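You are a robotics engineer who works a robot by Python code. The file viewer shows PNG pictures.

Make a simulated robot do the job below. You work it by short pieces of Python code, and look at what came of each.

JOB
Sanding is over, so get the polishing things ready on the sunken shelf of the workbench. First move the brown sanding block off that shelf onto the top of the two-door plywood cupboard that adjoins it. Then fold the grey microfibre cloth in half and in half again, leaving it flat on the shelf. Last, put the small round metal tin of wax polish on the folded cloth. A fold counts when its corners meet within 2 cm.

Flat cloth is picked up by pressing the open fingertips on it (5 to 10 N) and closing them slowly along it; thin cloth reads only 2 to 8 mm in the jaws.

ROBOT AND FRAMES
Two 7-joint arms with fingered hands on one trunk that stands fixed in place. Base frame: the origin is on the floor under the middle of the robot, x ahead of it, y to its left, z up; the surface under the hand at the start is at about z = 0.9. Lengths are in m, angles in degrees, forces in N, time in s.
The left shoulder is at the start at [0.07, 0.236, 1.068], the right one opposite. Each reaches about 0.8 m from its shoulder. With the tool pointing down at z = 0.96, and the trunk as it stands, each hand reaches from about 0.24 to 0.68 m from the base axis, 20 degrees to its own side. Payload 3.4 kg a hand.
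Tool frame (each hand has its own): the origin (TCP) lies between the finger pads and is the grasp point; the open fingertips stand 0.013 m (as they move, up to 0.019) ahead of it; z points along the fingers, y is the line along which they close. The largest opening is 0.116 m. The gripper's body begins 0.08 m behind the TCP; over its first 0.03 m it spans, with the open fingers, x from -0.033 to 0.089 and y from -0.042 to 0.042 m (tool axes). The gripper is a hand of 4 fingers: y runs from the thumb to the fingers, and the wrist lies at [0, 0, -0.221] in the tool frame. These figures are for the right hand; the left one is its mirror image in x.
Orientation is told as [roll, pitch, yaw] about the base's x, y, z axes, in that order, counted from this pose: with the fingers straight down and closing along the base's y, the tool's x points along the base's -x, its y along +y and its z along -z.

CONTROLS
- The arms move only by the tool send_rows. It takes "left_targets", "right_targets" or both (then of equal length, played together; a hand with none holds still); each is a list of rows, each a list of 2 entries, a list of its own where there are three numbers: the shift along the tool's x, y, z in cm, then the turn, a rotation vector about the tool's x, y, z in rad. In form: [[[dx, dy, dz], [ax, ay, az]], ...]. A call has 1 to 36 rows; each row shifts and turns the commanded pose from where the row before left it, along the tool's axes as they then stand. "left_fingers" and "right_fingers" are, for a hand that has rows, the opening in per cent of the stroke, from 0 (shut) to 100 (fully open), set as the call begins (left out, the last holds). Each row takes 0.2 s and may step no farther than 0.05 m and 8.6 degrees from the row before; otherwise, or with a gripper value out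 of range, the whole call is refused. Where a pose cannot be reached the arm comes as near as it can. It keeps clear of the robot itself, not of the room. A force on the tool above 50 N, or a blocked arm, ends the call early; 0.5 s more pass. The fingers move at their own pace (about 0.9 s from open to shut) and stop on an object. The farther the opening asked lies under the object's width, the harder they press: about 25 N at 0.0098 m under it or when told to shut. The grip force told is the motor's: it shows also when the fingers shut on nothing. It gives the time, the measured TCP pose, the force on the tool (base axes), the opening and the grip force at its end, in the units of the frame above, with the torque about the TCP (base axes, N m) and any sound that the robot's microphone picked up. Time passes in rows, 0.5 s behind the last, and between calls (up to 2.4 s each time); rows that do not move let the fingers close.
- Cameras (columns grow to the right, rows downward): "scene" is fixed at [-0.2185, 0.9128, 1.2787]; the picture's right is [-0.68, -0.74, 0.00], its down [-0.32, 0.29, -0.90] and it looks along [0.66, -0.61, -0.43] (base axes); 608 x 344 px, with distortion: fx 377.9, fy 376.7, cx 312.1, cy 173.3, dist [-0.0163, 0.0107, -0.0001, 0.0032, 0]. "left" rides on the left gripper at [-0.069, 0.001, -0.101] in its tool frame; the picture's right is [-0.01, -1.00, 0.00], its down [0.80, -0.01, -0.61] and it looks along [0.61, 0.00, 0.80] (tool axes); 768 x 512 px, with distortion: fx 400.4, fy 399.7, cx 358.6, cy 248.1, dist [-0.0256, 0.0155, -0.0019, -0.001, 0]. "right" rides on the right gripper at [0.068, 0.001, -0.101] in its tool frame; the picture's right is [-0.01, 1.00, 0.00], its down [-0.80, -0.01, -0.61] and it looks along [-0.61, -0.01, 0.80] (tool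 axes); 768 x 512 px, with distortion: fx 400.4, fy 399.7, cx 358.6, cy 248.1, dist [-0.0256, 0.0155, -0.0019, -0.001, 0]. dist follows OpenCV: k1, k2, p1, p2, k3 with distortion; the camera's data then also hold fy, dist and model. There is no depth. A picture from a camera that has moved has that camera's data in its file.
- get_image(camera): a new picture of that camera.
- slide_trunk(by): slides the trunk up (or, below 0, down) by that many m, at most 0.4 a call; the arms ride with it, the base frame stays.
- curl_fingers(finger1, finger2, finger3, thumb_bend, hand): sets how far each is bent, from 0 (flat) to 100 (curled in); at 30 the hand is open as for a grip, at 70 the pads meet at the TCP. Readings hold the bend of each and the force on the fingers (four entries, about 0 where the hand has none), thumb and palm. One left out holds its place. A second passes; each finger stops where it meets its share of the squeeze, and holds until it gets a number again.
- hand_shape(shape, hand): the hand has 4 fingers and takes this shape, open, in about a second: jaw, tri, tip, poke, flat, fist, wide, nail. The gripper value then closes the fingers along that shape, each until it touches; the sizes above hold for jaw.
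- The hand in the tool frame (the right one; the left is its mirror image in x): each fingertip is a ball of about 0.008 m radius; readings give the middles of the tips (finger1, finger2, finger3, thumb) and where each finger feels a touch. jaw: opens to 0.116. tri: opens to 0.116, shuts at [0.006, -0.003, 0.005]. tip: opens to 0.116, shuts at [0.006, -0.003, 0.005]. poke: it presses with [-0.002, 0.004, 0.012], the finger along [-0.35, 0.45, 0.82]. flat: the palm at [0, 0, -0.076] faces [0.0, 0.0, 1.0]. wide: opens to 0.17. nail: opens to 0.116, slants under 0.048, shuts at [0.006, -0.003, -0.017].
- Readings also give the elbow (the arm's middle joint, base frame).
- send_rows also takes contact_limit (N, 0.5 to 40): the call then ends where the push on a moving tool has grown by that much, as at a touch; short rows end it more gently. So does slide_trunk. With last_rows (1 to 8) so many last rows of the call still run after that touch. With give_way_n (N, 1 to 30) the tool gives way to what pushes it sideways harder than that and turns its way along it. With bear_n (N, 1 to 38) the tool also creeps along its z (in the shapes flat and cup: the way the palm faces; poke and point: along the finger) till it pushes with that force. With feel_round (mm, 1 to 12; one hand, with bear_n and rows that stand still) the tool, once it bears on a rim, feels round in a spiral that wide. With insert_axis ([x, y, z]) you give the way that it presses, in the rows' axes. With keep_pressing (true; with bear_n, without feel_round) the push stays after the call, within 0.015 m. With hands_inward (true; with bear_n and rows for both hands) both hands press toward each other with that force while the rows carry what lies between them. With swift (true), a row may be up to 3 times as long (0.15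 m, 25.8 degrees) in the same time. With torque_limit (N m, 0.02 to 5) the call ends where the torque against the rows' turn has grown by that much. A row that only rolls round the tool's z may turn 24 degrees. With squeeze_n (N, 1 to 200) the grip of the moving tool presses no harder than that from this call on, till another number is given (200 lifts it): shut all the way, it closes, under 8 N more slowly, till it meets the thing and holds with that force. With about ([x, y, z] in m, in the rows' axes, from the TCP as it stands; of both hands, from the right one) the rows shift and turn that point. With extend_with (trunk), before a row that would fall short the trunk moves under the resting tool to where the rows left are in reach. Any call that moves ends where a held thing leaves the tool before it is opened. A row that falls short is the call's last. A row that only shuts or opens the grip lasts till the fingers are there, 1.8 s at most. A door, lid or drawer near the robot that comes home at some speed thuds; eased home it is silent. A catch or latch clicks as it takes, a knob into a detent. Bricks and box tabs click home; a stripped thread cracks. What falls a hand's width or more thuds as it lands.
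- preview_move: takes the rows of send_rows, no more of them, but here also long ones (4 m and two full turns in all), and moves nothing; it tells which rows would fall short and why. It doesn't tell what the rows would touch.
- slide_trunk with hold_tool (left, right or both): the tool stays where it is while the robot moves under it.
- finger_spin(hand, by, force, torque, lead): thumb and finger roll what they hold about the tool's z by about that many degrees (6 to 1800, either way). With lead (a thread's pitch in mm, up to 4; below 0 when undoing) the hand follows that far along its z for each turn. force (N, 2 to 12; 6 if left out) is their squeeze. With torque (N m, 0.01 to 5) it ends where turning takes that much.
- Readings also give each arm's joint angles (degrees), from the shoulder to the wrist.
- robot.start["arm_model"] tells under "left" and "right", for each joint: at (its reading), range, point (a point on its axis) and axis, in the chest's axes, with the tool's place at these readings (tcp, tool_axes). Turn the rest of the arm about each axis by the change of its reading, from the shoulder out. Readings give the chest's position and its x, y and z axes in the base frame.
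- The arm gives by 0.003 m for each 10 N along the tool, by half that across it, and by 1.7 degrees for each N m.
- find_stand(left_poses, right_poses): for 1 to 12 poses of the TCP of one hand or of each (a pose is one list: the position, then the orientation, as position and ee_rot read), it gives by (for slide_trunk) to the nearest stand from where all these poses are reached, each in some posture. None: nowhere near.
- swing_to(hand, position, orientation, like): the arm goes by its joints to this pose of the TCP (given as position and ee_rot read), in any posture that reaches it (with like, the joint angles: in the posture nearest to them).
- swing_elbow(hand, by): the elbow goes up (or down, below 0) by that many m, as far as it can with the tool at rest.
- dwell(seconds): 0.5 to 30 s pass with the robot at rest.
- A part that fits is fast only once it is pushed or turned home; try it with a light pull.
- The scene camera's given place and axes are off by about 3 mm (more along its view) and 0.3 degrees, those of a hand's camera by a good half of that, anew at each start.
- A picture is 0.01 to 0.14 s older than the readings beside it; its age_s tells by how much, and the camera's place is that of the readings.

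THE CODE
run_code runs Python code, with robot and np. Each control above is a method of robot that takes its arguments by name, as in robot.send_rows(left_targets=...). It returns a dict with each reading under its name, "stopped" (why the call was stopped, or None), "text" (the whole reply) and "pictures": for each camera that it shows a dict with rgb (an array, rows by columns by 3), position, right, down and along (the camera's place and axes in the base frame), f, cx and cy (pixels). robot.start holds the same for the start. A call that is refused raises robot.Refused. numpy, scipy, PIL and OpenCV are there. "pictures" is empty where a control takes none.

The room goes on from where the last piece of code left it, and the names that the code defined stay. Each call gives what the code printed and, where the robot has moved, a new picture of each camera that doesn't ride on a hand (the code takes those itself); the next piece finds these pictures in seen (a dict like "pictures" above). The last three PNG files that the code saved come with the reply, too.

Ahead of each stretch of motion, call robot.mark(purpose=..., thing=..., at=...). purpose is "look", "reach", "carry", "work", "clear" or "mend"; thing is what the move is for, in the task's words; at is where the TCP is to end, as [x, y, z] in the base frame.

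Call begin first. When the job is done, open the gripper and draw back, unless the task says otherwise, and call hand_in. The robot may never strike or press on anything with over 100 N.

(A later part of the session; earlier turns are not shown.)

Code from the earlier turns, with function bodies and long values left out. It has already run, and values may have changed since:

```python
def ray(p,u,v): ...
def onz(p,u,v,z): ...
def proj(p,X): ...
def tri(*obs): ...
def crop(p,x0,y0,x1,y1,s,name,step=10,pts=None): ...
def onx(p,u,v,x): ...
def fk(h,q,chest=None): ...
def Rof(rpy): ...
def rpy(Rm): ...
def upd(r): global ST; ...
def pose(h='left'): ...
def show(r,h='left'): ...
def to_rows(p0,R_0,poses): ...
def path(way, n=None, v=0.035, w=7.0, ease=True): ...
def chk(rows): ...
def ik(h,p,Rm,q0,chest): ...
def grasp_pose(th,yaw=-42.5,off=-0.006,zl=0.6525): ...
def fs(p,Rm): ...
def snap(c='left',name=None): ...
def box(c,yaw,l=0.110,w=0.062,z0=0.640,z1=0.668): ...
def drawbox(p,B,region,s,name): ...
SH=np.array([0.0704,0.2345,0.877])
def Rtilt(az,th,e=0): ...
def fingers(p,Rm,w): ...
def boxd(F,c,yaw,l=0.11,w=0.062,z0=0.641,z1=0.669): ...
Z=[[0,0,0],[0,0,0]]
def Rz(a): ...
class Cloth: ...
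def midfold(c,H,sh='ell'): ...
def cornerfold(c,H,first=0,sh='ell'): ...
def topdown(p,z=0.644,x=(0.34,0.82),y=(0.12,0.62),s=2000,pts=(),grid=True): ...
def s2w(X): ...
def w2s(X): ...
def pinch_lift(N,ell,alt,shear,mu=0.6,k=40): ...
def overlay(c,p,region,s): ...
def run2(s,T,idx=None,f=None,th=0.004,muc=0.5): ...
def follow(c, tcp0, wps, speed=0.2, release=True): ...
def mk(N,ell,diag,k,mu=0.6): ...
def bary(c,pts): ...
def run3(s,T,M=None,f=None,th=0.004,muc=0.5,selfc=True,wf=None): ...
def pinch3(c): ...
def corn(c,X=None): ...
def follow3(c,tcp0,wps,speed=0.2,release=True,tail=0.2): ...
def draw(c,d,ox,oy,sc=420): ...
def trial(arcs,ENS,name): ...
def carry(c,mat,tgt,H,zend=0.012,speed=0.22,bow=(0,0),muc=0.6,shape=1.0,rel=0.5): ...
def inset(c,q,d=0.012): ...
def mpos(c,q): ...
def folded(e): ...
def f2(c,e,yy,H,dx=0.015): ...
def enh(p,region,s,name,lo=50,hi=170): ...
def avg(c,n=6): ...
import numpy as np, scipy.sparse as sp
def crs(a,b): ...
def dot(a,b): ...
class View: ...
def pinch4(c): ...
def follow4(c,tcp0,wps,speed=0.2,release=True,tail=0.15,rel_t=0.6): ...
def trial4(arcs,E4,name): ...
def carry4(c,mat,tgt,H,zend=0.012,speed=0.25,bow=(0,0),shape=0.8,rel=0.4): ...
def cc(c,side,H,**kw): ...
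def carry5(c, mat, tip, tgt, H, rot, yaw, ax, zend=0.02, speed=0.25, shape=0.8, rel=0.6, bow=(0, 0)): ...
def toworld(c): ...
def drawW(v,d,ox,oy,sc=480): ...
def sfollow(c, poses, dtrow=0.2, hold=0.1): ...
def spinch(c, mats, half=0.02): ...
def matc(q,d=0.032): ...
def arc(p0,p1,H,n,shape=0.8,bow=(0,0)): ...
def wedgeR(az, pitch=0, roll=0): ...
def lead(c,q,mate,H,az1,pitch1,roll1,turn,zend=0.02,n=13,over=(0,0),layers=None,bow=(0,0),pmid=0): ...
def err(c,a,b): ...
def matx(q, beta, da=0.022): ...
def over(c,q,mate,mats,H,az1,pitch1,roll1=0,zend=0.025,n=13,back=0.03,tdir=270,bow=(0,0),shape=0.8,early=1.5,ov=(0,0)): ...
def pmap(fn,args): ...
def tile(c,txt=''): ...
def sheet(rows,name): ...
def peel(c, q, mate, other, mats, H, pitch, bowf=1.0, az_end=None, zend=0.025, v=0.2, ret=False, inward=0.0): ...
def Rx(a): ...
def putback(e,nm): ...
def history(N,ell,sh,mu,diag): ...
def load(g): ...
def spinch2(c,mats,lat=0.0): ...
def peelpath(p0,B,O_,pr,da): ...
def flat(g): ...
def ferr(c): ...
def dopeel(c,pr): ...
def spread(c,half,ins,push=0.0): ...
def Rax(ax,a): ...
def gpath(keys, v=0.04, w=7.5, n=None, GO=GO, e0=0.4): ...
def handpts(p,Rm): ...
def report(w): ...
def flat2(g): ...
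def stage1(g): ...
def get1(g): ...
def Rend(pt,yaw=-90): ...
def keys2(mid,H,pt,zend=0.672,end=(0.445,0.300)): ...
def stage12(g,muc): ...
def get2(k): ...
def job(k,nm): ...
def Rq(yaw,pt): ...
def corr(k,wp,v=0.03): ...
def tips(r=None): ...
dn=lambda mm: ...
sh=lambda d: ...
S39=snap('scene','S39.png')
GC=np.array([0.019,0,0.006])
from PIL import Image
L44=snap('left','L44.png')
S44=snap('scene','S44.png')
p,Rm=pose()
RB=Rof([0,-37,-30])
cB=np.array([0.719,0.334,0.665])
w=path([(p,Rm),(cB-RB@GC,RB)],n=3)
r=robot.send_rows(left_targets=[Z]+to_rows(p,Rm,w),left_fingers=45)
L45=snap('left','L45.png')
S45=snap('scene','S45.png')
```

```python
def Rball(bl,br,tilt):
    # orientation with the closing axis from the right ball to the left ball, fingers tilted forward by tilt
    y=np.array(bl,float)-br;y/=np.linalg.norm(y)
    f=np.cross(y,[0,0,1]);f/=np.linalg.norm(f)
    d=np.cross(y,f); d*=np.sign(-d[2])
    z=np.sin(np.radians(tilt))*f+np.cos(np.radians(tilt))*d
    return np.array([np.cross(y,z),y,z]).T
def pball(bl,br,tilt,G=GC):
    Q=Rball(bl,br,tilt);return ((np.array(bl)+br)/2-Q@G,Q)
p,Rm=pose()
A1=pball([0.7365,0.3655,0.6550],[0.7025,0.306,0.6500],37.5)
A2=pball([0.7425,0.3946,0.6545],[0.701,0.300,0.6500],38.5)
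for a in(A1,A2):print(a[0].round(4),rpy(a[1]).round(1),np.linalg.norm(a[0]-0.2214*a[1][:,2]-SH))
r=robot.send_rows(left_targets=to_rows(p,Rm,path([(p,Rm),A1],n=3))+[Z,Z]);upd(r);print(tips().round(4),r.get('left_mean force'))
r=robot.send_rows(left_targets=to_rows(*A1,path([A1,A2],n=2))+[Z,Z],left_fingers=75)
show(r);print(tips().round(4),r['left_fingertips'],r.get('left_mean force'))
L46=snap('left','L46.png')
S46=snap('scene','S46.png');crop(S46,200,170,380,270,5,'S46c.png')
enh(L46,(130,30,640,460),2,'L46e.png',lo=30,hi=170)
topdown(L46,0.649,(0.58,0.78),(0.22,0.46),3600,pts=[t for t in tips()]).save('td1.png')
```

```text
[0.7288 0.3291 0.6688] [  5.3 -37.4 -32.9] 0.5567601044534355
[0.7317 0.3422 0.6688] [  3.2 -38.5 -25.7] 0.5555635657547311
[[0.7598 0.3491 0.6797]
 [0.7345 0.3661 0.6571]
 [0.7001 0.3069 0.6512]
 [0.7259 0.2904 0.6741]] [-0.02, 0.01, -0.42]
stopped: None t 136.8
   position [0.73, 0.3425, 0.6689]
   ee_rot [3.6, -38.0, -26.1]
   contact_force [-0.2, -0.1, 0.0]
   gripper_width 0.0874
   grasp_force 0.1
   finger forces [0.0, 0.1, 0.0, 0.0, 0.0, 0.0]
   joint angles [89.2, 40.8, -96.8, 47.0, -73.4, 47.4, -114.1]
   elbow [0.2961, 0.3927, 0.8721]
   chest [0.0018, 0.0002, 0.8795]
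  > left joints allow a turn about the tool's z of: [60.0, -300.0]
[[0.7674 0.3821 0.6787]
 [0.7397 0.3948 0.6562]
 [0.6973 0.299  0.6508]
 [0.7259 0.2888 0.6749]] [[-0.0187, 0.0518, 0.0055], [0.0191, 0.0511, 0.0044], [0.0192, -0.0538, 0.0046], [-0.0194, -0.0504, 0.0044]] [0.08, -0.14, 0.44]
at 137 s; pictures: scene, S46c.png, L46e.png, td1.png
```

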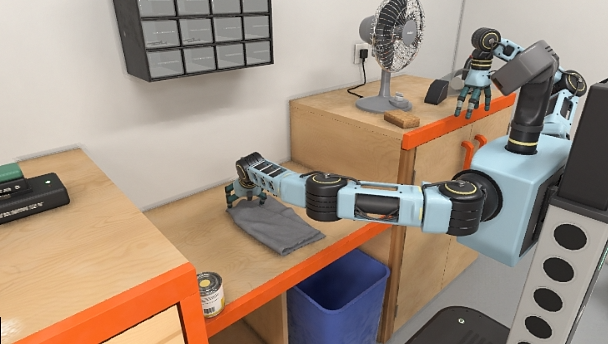

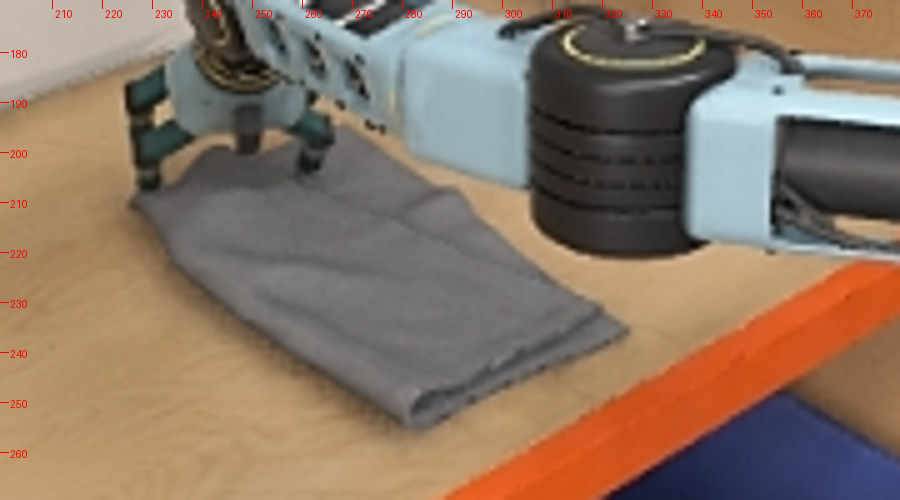

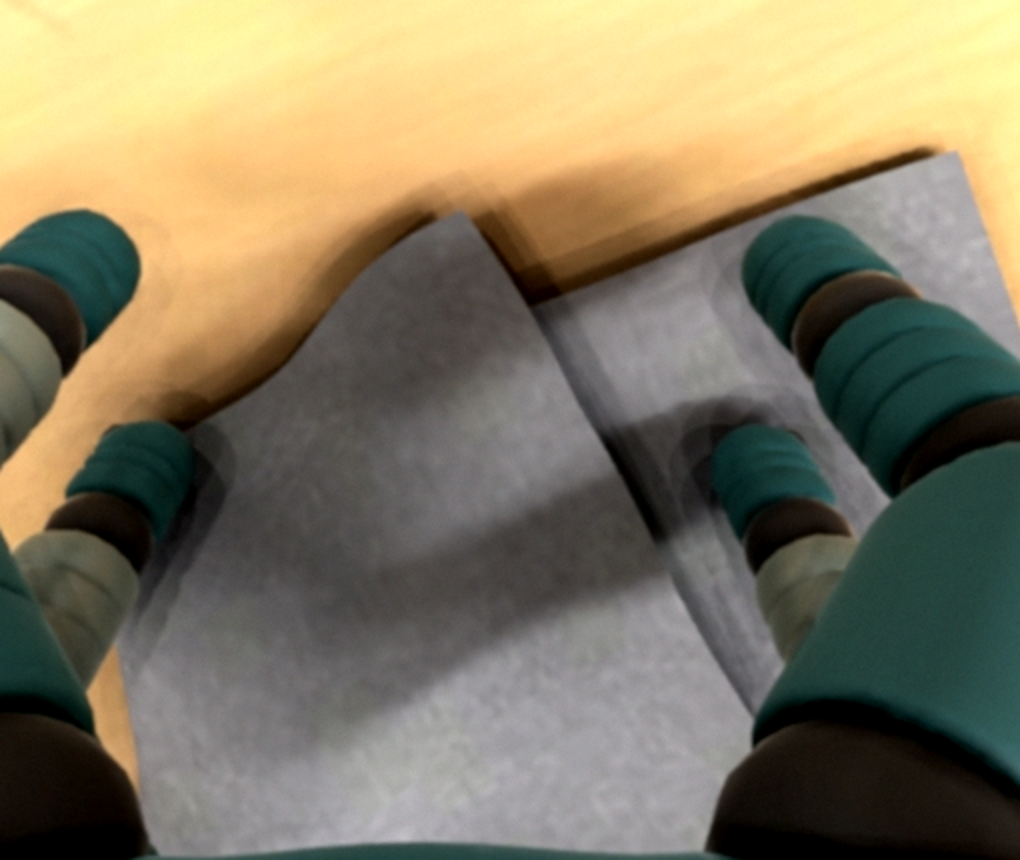

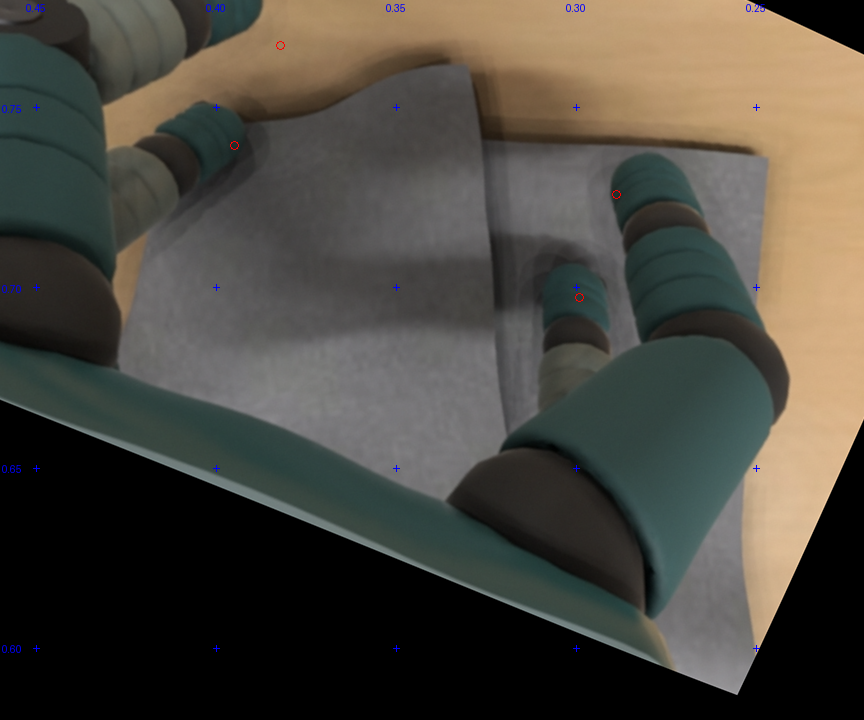

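```python
robot.mark(purpose='reach',thing='grey microfibre cloth (top far corner, along its diagonal)',at=[0.728,0.338,0.712])
p,Rm=pose()
R1=Rof([0,-40,-10]);R2=Rof([0,-47,43])
w=path([(p,Rm),(np.array([0.727,0.342,0.695]),Rof([2,-39,-21])),(np.array([0.722,0.338,0.715]),Rof([0,-43,12])),(np.array([0.728,0.338,0.712]),R2)],n=13)
rows=to_rows(p,Rm,w);print(chk(rows))
print(robot.preview_move(left_targets=rows)['text'][:500])
```

```text
(13, np.float64(2.1124323392220576), np.float64(6.31317681819933))
every row is in reach
left fingertips at the last pose, as now bent (base frame): [[0.705, 0.388, 0.723], [0.686, 0.369, 0.695], [0.758, 0.294, 0.696], [0.775, 0.313, 0.724]]
at 137 s; pictures: scene
```

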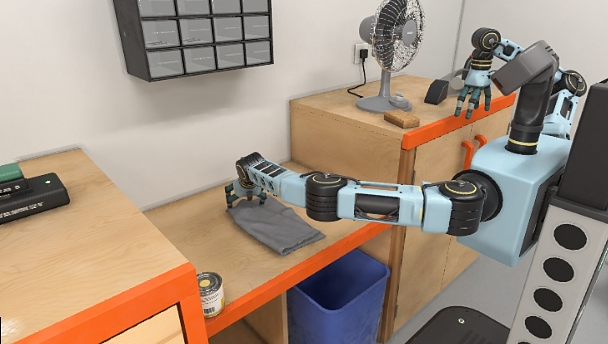

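```python
r=robot.send_rows(left_targets=rows)
show(r);print(tips().round(4))
L47=snap('left','L47.png')
S47=snap('scene','S47.png');crop(S47,200,170,380,270,5,'S47c.png')
enh(L47,(60,0,700,460),2,'L47e.png',lo=30,hi=170)
topdown(L47,0.647,(0.58,0.80),(0.22,0.48),3400,pts=[t for t in tips()]).save('td1.png')
```

```text
stopped: None t 140.0
   position [0.7276, 0.3382, 0.7148]
   ee_rot [-0.1, -46.8, 43.2]
   contact_force [0.2, 1.2, -0.5]
   gripper_width 0.0874
   grasp_force 0.1
   finger forces [0.1, 0.0, 0.1, 0.0, 0.0, 0.0]
   joint angles [100.8, 25.7, -116.2, 55.3, -117.3, 66.3, -6.0]
   elbow [0.3245, 0.3294, 0.9171]
   chest [0.002, -0.0007, 0.8823]
  > left joints allow a turn about the tool's z of: [170.0, -180.0]
[[0.7035 0.3871 0.7258]
 [0.6855 0.3687 0.6978]
 [0.7562 0.294  0.6974]
 [0.7741 0.3127 0.726 ]]
at 140 s; pictures: scene, S47c.png, L47e.png, td1.png
```

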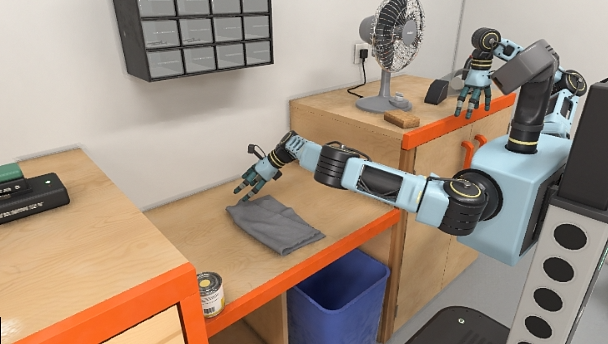

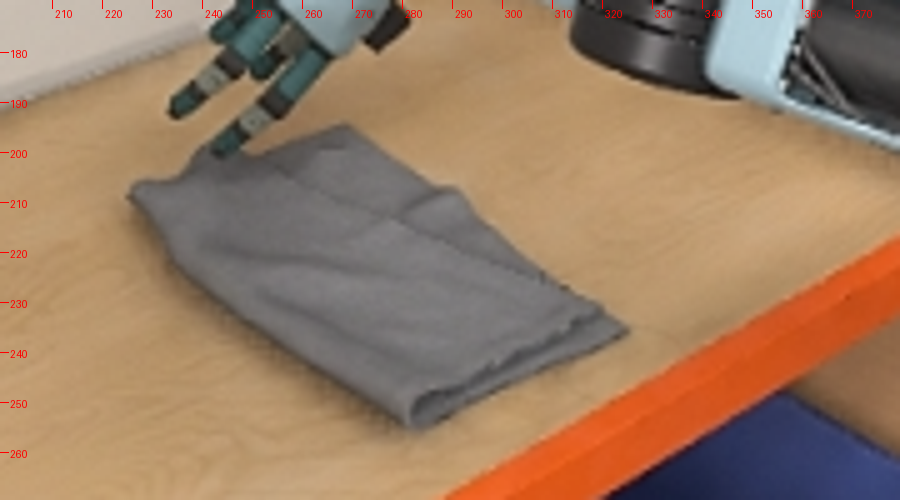

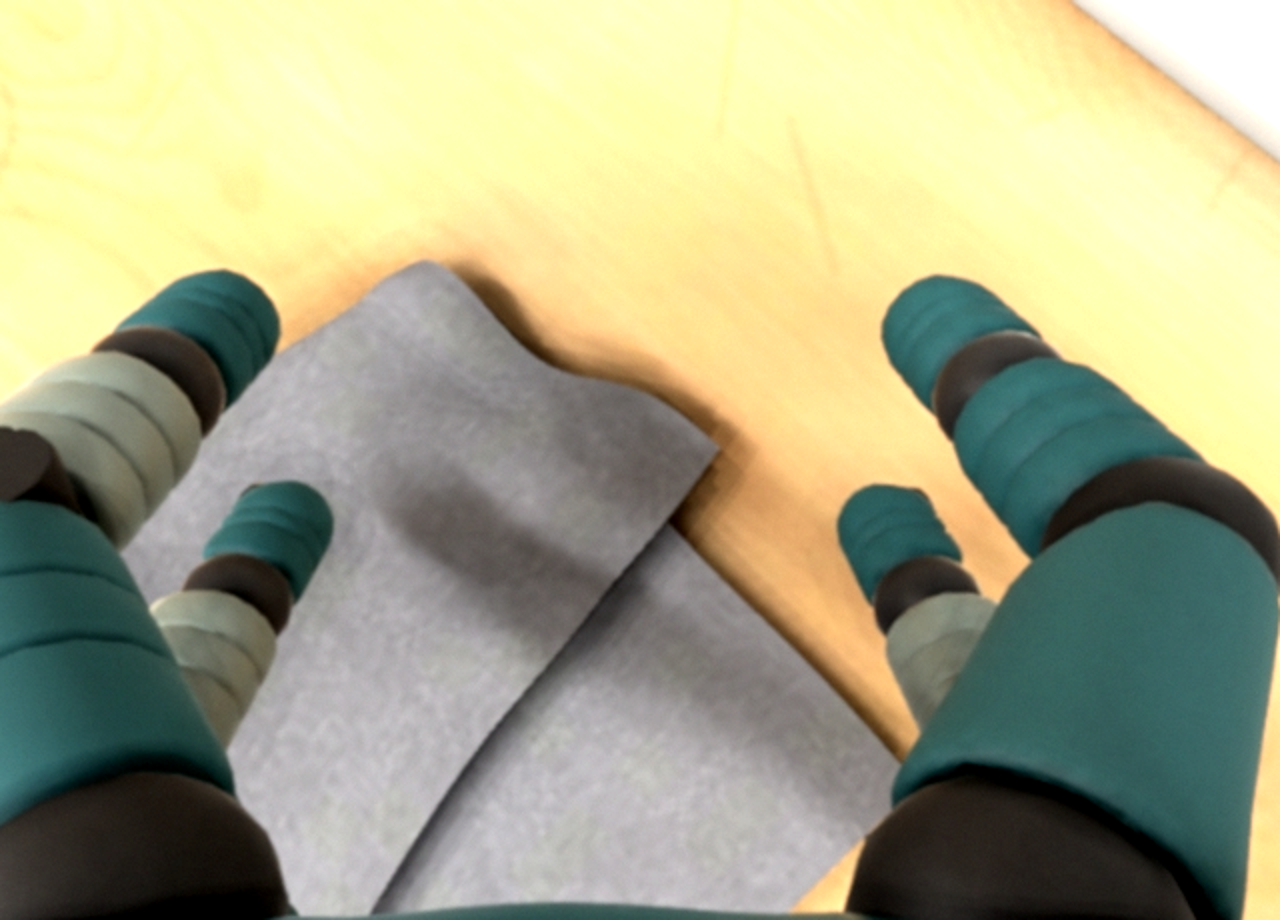

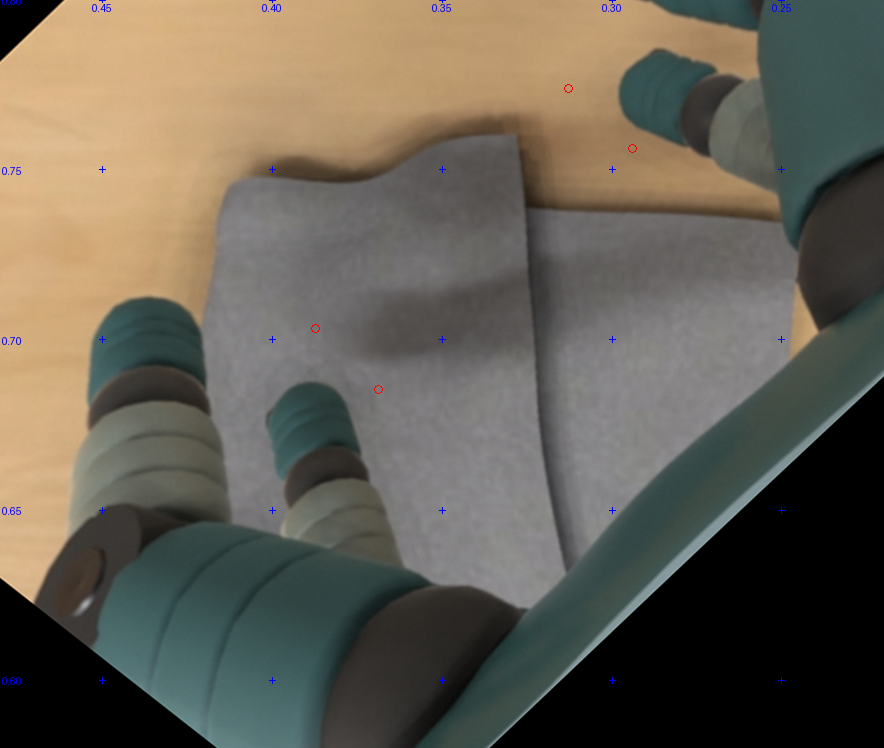

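```python
ims=[robot.get_image(camera='scene')['pictures']['scene']['rgb'].astype(float) for _ in range(2)]
S47a=dict(S47);S47a['rgb']=np.mean(ims+[S47['rgb'].astype(float)],0).astype(np.uint8)
pts=[]
for nm,(u,v) in dict(B=(720,450),e1=(670,405),e2=(620,382),e3=(565,372),e4=(510,330),e5=(465,280),F=(430,260),f1=(385,280),f2=(350,308),f3=(282,350),lo=(670,522),lo2=(800,665)).items():
    out=[]
    for z in(0.643,0.653,0.663):
        P=onz(L47,60+u/2,v/2,z);q=proj(S47,P)[0];out.append(q.round(1));pts.append(q)
    print(nm,onz(L47,60+u/2,v/2,0.648).round(3),[tuple(o) for o in np.array(out).tolist()])
crop(S47a,220,190,275,228,18,'S47c.png',step=5,pts=pts)
enh(S47a,(220,190,275,228),18,'S47e.png',lo=60,hi=180)
g=L47['rgb'].astype(float)[110:330,150:450].mean(2)
import cv2
g=cv2.GaussianBlur(g,(0,0),2.0)
Image.fromarray(np.clip((g-80)/(140-80)*255,0,255).astype(np.uint8)).resize((1200,880),Image.BICUBIC).save('c1.png')
```

```text
B [0.76  0.327 0.648] [(243.9, 200.1), (244.2, 197.8), (244.6, 195.5)]
e1 [0.76  0.343 0.648] [(239.8, 201.7), (240.3, 199.3), (240.9, 196.9)]
e2 [0.756 0.356 0.648] [(237.2, 203.5), (237.9, 201.0), (238.6, 198.5)]
e3 [0.748 0.367 0.648] [(235.5, 205.5), (236.3, 202.9), (237.0, 200.2)]
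e4 [0.747 0.384 0.648] [(231.2, 207.5), (232.2, 204.7), (233.2, 202.0)]
e5 [0.748 0.401 0.648] [(226.4, 209.1), (227.6, 206.3), (228.8, 203.4)]
F [0.746 0.411 0.648] [(224.0, 210.5), (225.4, 207.6), (226.7, 204.6)]
f1 [0.735 0.415 0.648] [(224.7, 212.3), (226.0, 209.3), (227.4, 206.2)]
f2 [0.724 0.416 0.648] [(226.3, 213.8), (227.5, 210.6), (228.8, 207.5)]
f3 [0.705 0.42  0.648] [(228.3, 216.6), (229.4, 213.3), (230.6, 209.9)]
lo [0.739 0.324 0.648] [(248.2, 202.1), (248.3, 199.7), (248.4, 197.2)]
lo2 [0.735 0.281 0.648] [(259.7, 198.1), (259.3, 196.0), (258.8, 193.7)]
at 140 s; pictures: S47c.png, S47e.png, c1.png
```

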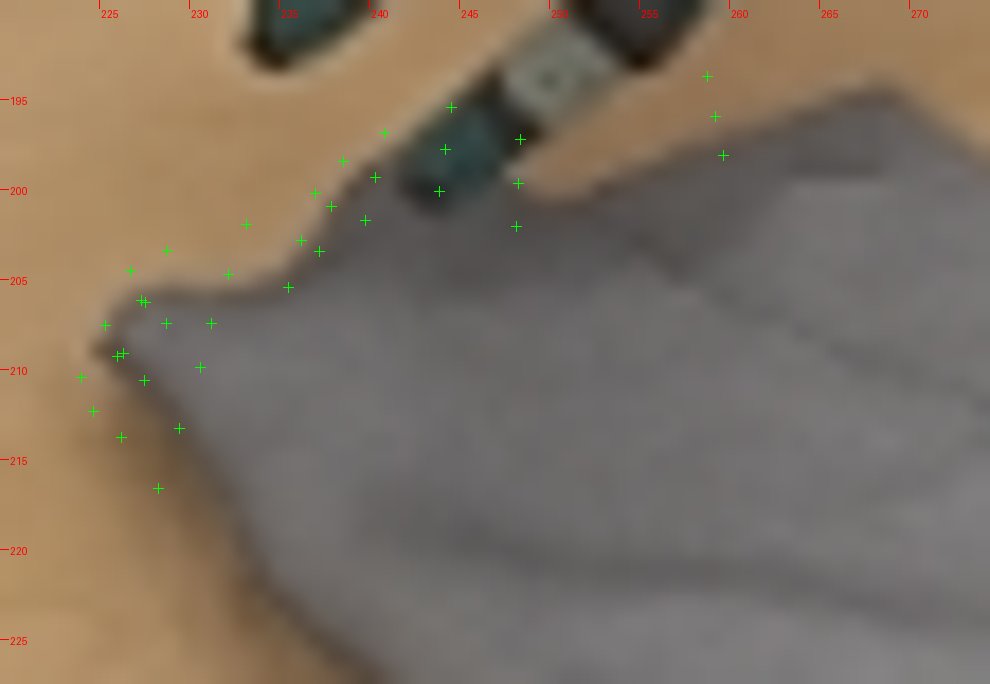

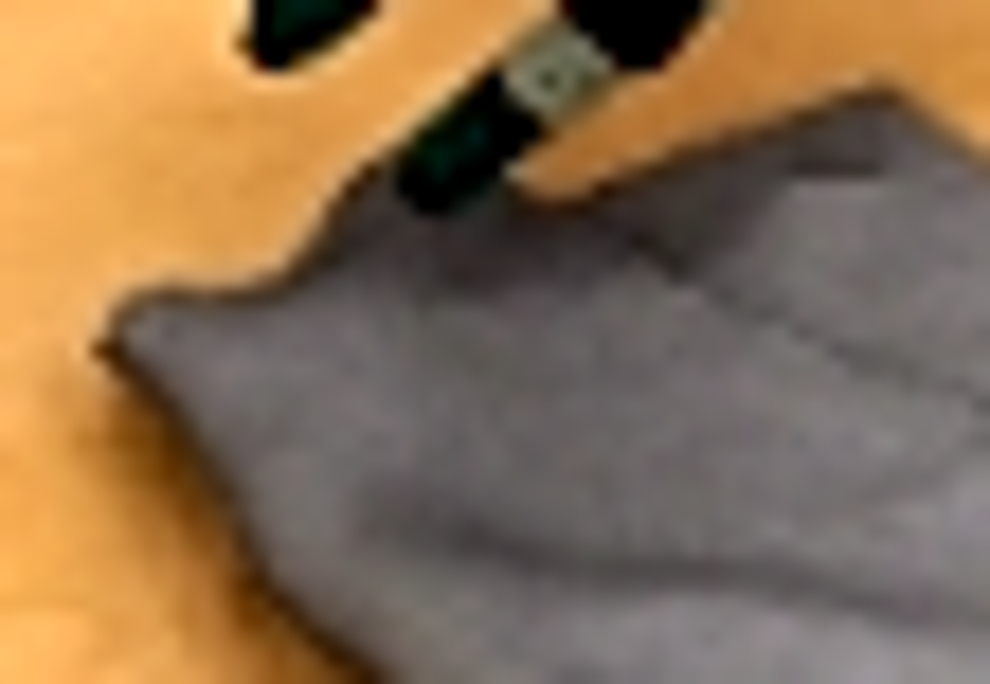

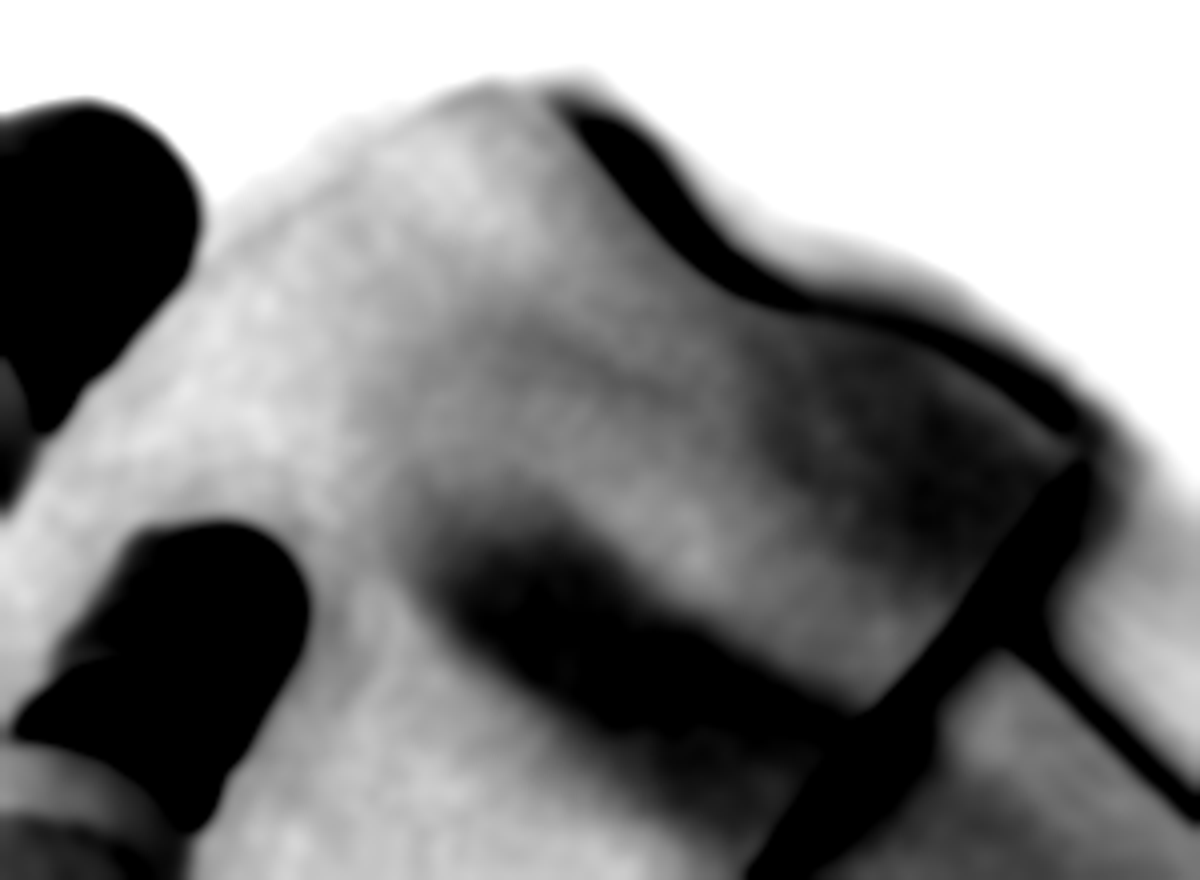

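```python
Bt=np.array([0.7603,0.3280]);ax=np.array([np.cos(np.radians(134.5)),np.sin(np.radians(134.5))])
anc=np.r_[Bt+0.045*ax,0.6545];mov=np.r_[Bt-0.017*ax,0.6520]
A1=pball(anc,mov,50)
print(anc,mov,A1[0].round(4),rpy(A1[1]).round(1),np.linalg.norm(A1[0]-0.2214*A1[1][:,2]-SH))
p,Rm=pose()
w=path([(p,Rm),(A1[0]+[-0.002,0,0.018],A1[1]),A1],n=6)
rows=to_rows(p,Rm,w)+[Z,Z];print(chk(rows))
pv=robot.preview_move(left_targets=rows)['text'];print(pv[:300])
if pv.startswith('every row'):
    robot.mark(purpose='reach',thing='grey microfibre cloth (top far corner, along its diagonal)',at=[float(x) for x in A1[0].round(3)])
    r=robot.send_rows(left_targets=rows,left_fingers=40)
    show(r);print(tips().round(4),r['left_fingertips'],r.get('left_mean force'))
    L48=snap('left','L48.png')
    S48=snap('scene','S48.png');crop(S48,215,175,290,230,12,'S48c.png')
    enh(L48,(160,60,640,460),2,'L48e.png',lo=30,hi=170)
    topdown(L48,0.651,(0.66,0.80),(0.26,0.44),4800,pts=[t for t in tips()]).save('td1.png')
```

```text
[0.7288 0.3601 0.6545] [0.7722 0.3159 0.652 ] [0.7564 0.3428 0.6716] [  3.6 -49.9  41.8] 0.5727713938083809
(8, np.float64(1.0743765567538126), np.float64(1.2259486497424652))
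every row is in reach
left fingertips at the last pose, as now bent (base frame): [[0.732, 0.391, 0.684], [0.715, 0.374, 0.654], [0.787, 0.301, 0.65], [0.804, 0.318, 0.68]]
stopped: None t 141.7
   position [0.7581, 0.3404, 0.6713]
   ee_rot [3.3, -50.2, 41.9]
   contact_force [0.3, -0.8, 1.9]
   gripper_width 0.0473
   grasp_force 0.1
   finger forces [0.0, 0.0, 0.1, 0.0, 0.0, 0.1]
   joint angles [90.2, 12.3, -116.6, 29.6, -117.6, 59.6, -11.6]
   elbow [0.3411, 0.2702, 0.8675]
   chest [0.0018, -0.0011, 0.8824]
  > left joints allow a turn about the tool's z of: [160.0, -180.0]
[[0.7473 0.3726 0.6844]
 [0.7297 0.3565 0.6563]
 [0.7735 0.3125 0.6533]
 [0.7907 0.3291 0.6818]] [[-0.0187, 0.031, 0.0038], [0.0182, 0.0308, 0.0034], [0.0184, -0.0313, 0.0042], [-0.0188, -0.0305, 0.0044]] [0.43, -0.24, 1.74]
at 142 s; pictures: scene, S48c.png, L48e.png, td1.png
```

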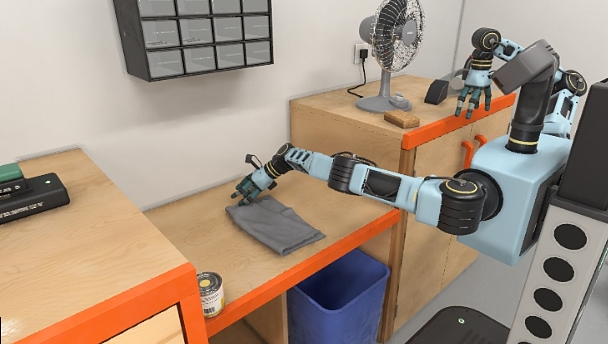

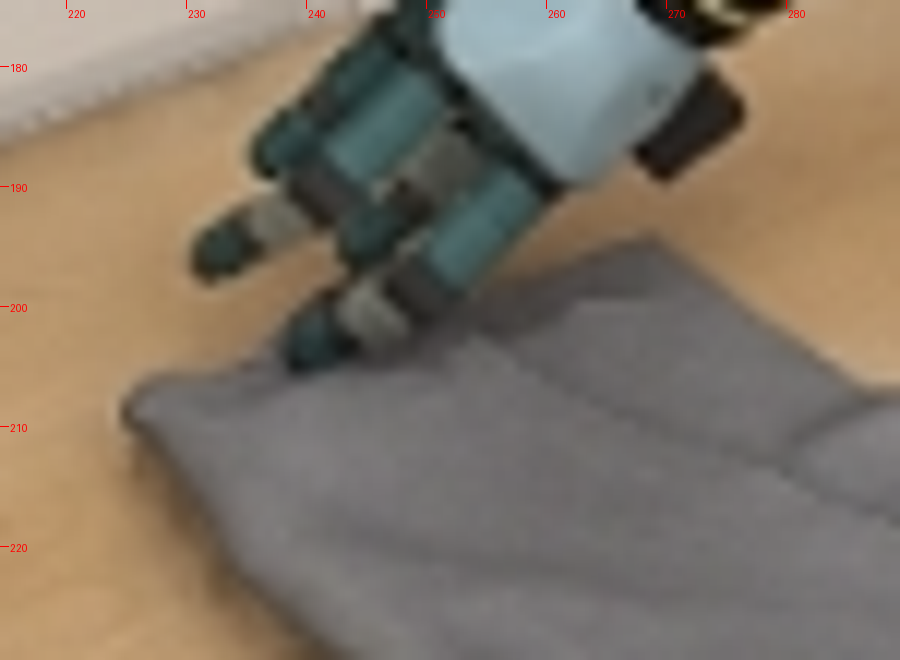

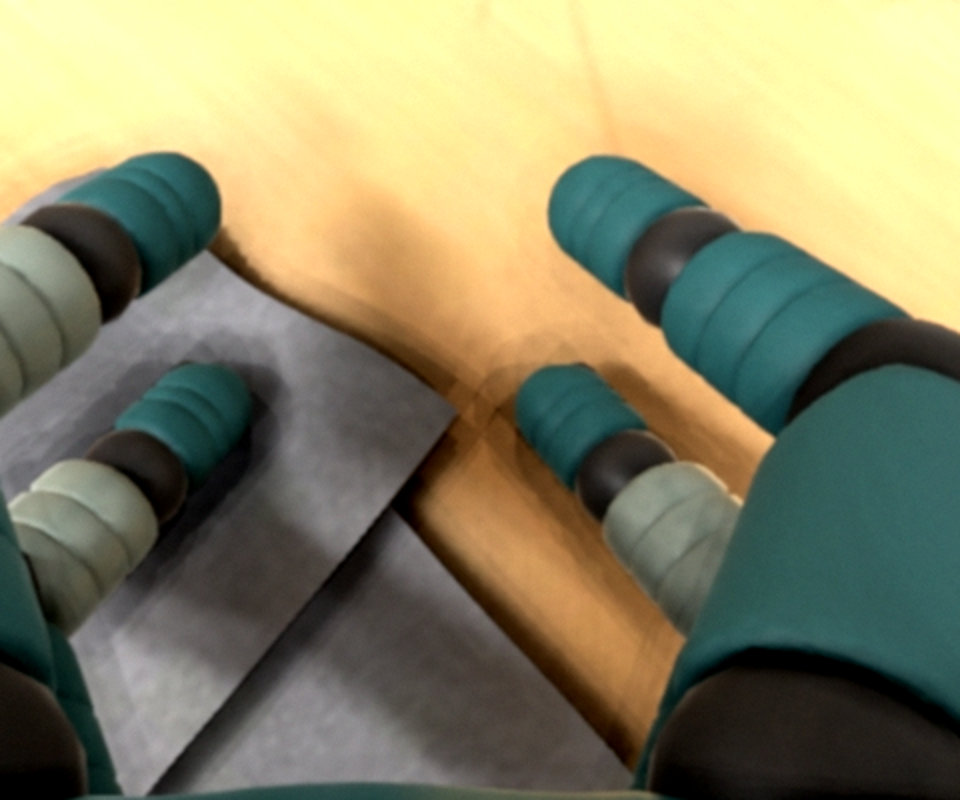

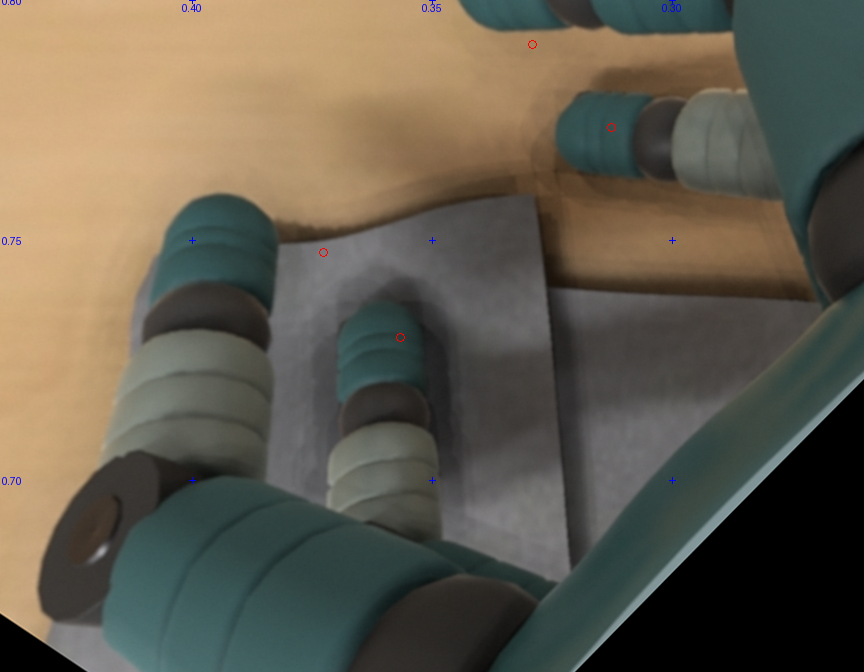

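```python
robot.mark(purpose='work',thing='grey microfibre cloth (pinch the top far corner alone)',at=[0.743,0.356,0.672])
rows=[[[0,0.36,0],[0,0,0]]]*6+[Z,Z]
r=robot.send_rows(left_targets=rows,left_fingers=0,squeeze_n=7)
show(r);print(tips().round(4),r['left_fingertips'],r.get('left_mean force'))
L49=snap('left','L49.png')
S49=snap('scene','S49.png');crop(S49,215,175,290,230,12,'S49c.png')
enh(L49,(160,60,640,460),2,'L49e.png',lo=30,hi=170)
topdown(L49,0.651,(0.66,0.80),(0.24,0.44),4400,pts=[t for t in tips()]).save('td1.png')
```

```text
stopped: None t 143.9
   position [0.7418, 0.3566, 0.6714]
   ee_rot [3.3, -50.2, 41.9]
   contact_force [-0.7, -0.5, 2.5]
   gripper_width 0.0037
   grasp_force 0.1
   finger forces [0.0, 0.0, 0.1, 0.0, 0.0, 0.0]
   joint angles [94.1, 20.8, -118.5, 44.7, -120.4, 61.7, -5.4]
   elbow [0.3348, 0.3077, 0.8883]
   chest [0.0016, -0.001, 0.8823]
  > left joints allow a turn about the tool's z of: [170.0, -180.0]
[[0.7387 0.3813 0.6837]
 [0.7284 0.3588 0.6531]
 [0.7424 0.3453 0.652 ]
 [0.7584 0.3613 0.6829]] [[-0.0185, 0.0202, 0.0042], [0.0195, 0.0103, 0.0058], [0.0195, -0.0092, 0.0064], [-0.0188, -0.0078, 0.0041]] [-0.18, -0.38, 1.92]
at 144 s; pictures: scene, S49c.png, L49e.png, td1.png
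```

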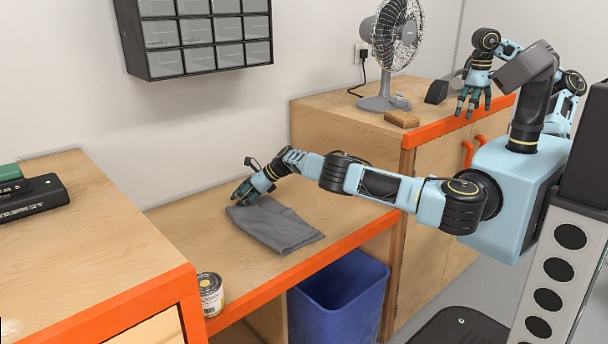

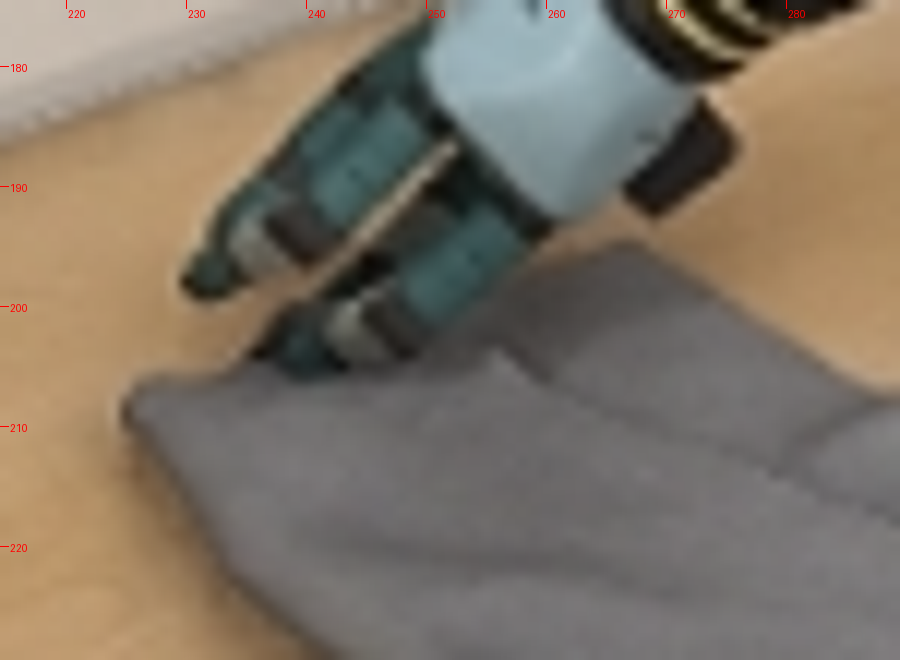

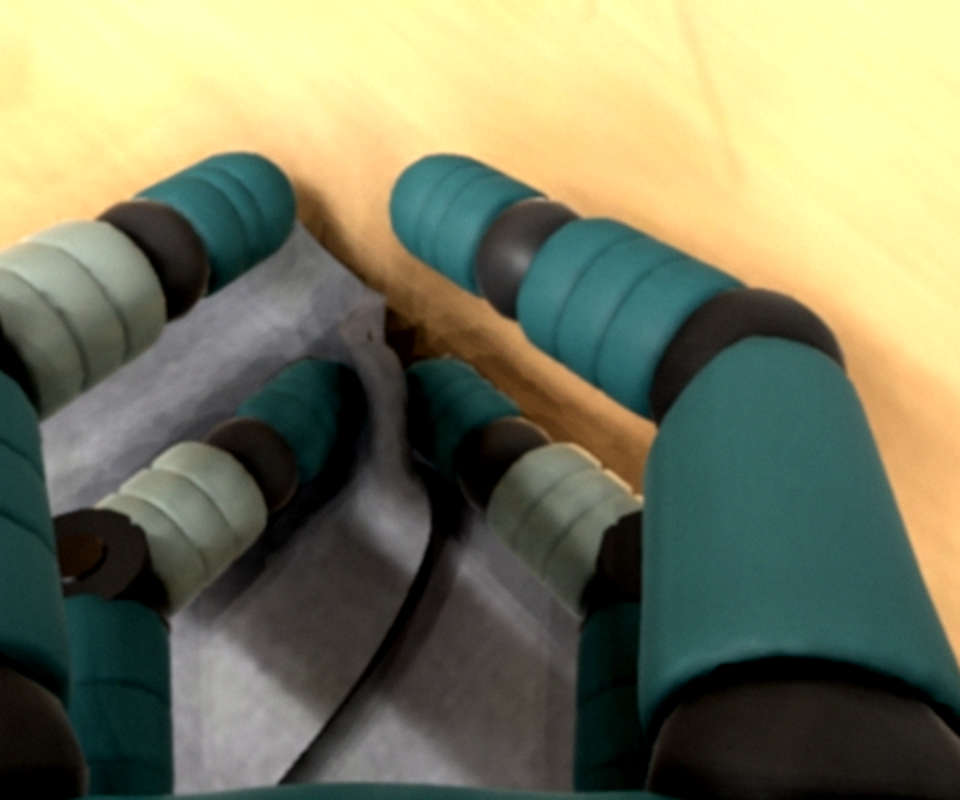

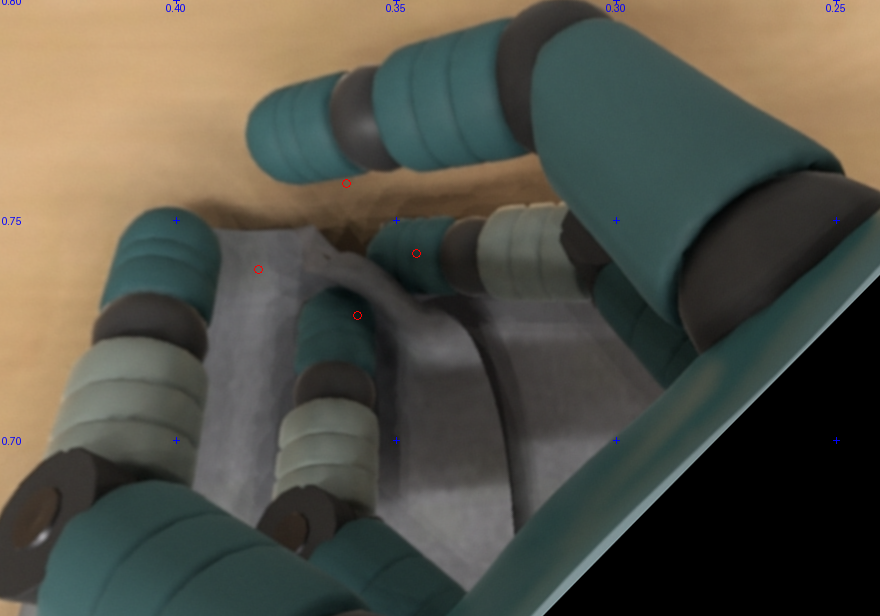

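```python
r=robot.send_rows(left_targets=[Z]*2,left_fingers=0,squeeze_n=16)
upd(r);print(tips().round(4),r['left_fingertips'],r['left_grasp_force'])
robot.mark(purpose='work',thing='grey microfibre cloth (peel the top far corner off the lower layer)',at=[0.737,0.354,0.702])
p,Rm=pose()
w=path([(p,Rm),(p+[-0.005,-0.003,0.03],Rm)],n=5)
r=robot.send_rows(left_targets=to_rows(p,Rm,w))
show(r);print(tips().round(4),r['left_fingertips'])
L50=snap('left','L50.png')
S50=snap('scene','S50.png');crop(S50,215,175,290,230,12,'S50c.png')
enh(L50,(160,60,640,460),2,'L50e.png',lo=30,hi=170)
topdown(L50,0.646,(0.66,0.80),(0.24,0.44),4400,pts=[t for t in tips()]).save('td1.png')
```

```text
[[0.7435 0.3741 0.6843]
 [0.7282 0.3584 0.6536]
 [0.7411 0.3468 0.6523]
 [0.7507 0.3672 0.6846]] [[-0.0183, 0.0119, 0.0023], [0.0193, 0.0103, 0.0051], [0.0191, -0.007, 0.0063], [-0.019, 0.0019, 0.0021]] 15.8
stopped: None t 146.6
   position [0.7358, 0.3532, 0.6995]
   ee_rot [3.2, -50.2, 42.0]
   contact_force [-0.5, 0.0, -0.7]
   gripper_width 0.0
   grasp_force 15.8
   finger forces [0.0, 0.0, 0.0, 0.0, 0.0, 0.0]
   joint angles [97.9, 22.9, -117.9, 49.4, -120.0, 64.7, -5.8]
   elbow [0.3309, 0.3168, 0.9051]
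   chest [0.0021, -0.0007, 0.8823]
  > left joints allow a turn about the tool's z of: [170.0, -180.0]
[[0.7374 0.3708 0.7125]
 [0.7221 0.3551 0.6818]
 [0.735  0.3435 0.6805]
 [0.7446 0.3639 0.7128]] [[-0.0183, 0.0119, 0.0023], [0.0193, 0.0103, 0.0051], [0.0191, -0.007, 0.0063], [-0.019, 0.0019, 0.0021]]
at 147 s; pictures: scene, S50c.png, L50e.png, td1.png
```

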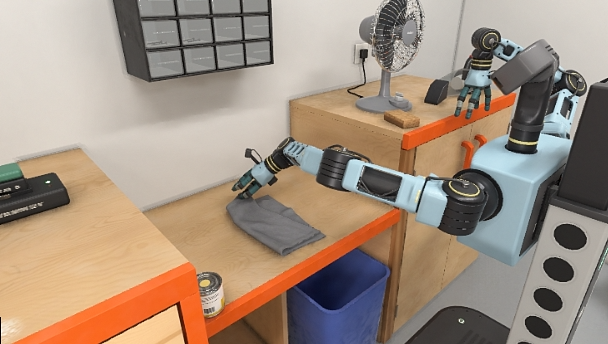

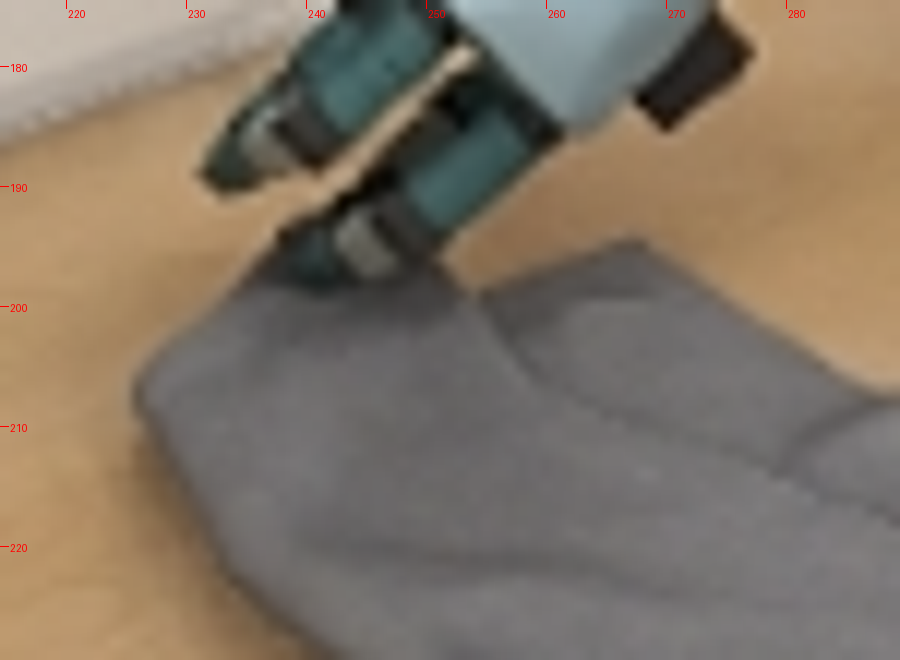

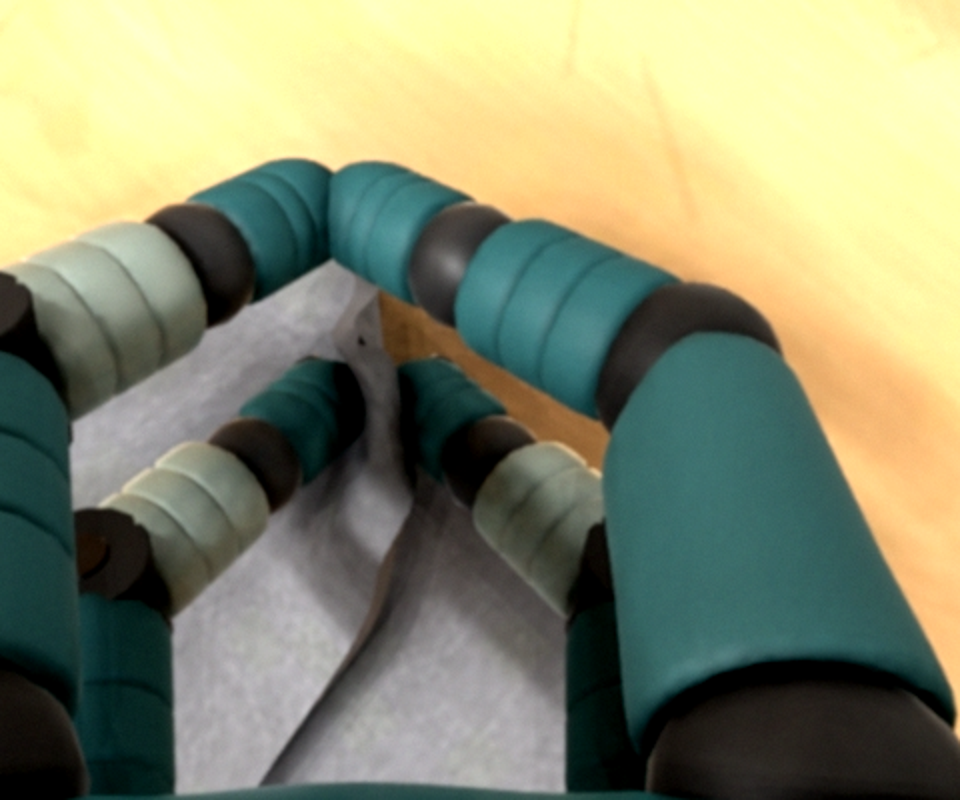

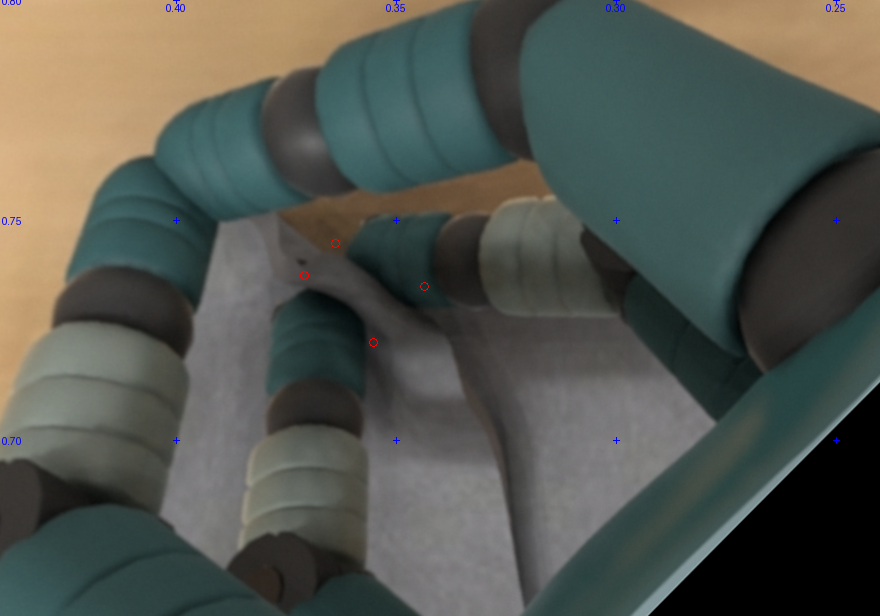

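```python
robot.mark(purpose='work',thing='grey microfibre cloth (peel the top layer up at the far end)',at=[0.708,0.385,0.758])
p,Rm=pose()
g0=p+Rm@GC;print(g0)
Q=Rof([0,-44,42])
w=gpath([(g0,Rm),(np.array([0.716,0.362,0.712]),Rof([2,-47,42])),(np.array([0.700,0.382,0.740]),Q)],n=8,GO=GC)
rows=to_rows(p,Rm,w);print(chk(rows))
r=robot.send_rows(left_targets=rows)
show(r);print(tips().round(4),r['left_fingertips'])
L51=snap('left','L51.png')
S51=snap('scene','S51.png');crop(S51,200,160,380,270,5,'S51c.png')
enh(L51,(100,60,700,460),2,'L51e.png',lo=30,hi=170)
```

```text
[0.73   0.3484 0.6811]
(8, np.float64(1.10025955893216), np.float64(1.0508335082924583))
stopped: None t 148.5
   position [0.7091, 0.3902, 0.7581]
   ee_rot [0.1, -44.0, 42.0]
   contact_force [0.4, -0.1, 0.7]
   gripper_width 0.0
   grasp_force 16.2
   finger forces [0.0, 0.0, 0.1, 0.1, 0.1, 0.0]
   joint angles [108.1, 35.2, -116.7, 61.3, -111.8, 67.0, -15.1]
   elbow [0.299, 0.3701, 0.9445]
   chest [0.0019, -0.0004, 0.8819]
  > left joints allow a turn about the tool's z of: [150.0, -190.0]
[[0.7121 0.4089 0.7692]
 [0.6945 0.3909 0.741 ]
 [0.7068 0.3787 0.7403]
 [0.7191 0.4017 0.7698]] [[-0.0183, 0.0119, 0.0023], [0.0193, 0.0103, 0.0051], [0.0191, -0.007, 0.0063], [-0.019, 0.0019, 0.0021]]
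at 149 s; pictures: scene, S51.png, S51c.png, L51e.png
```

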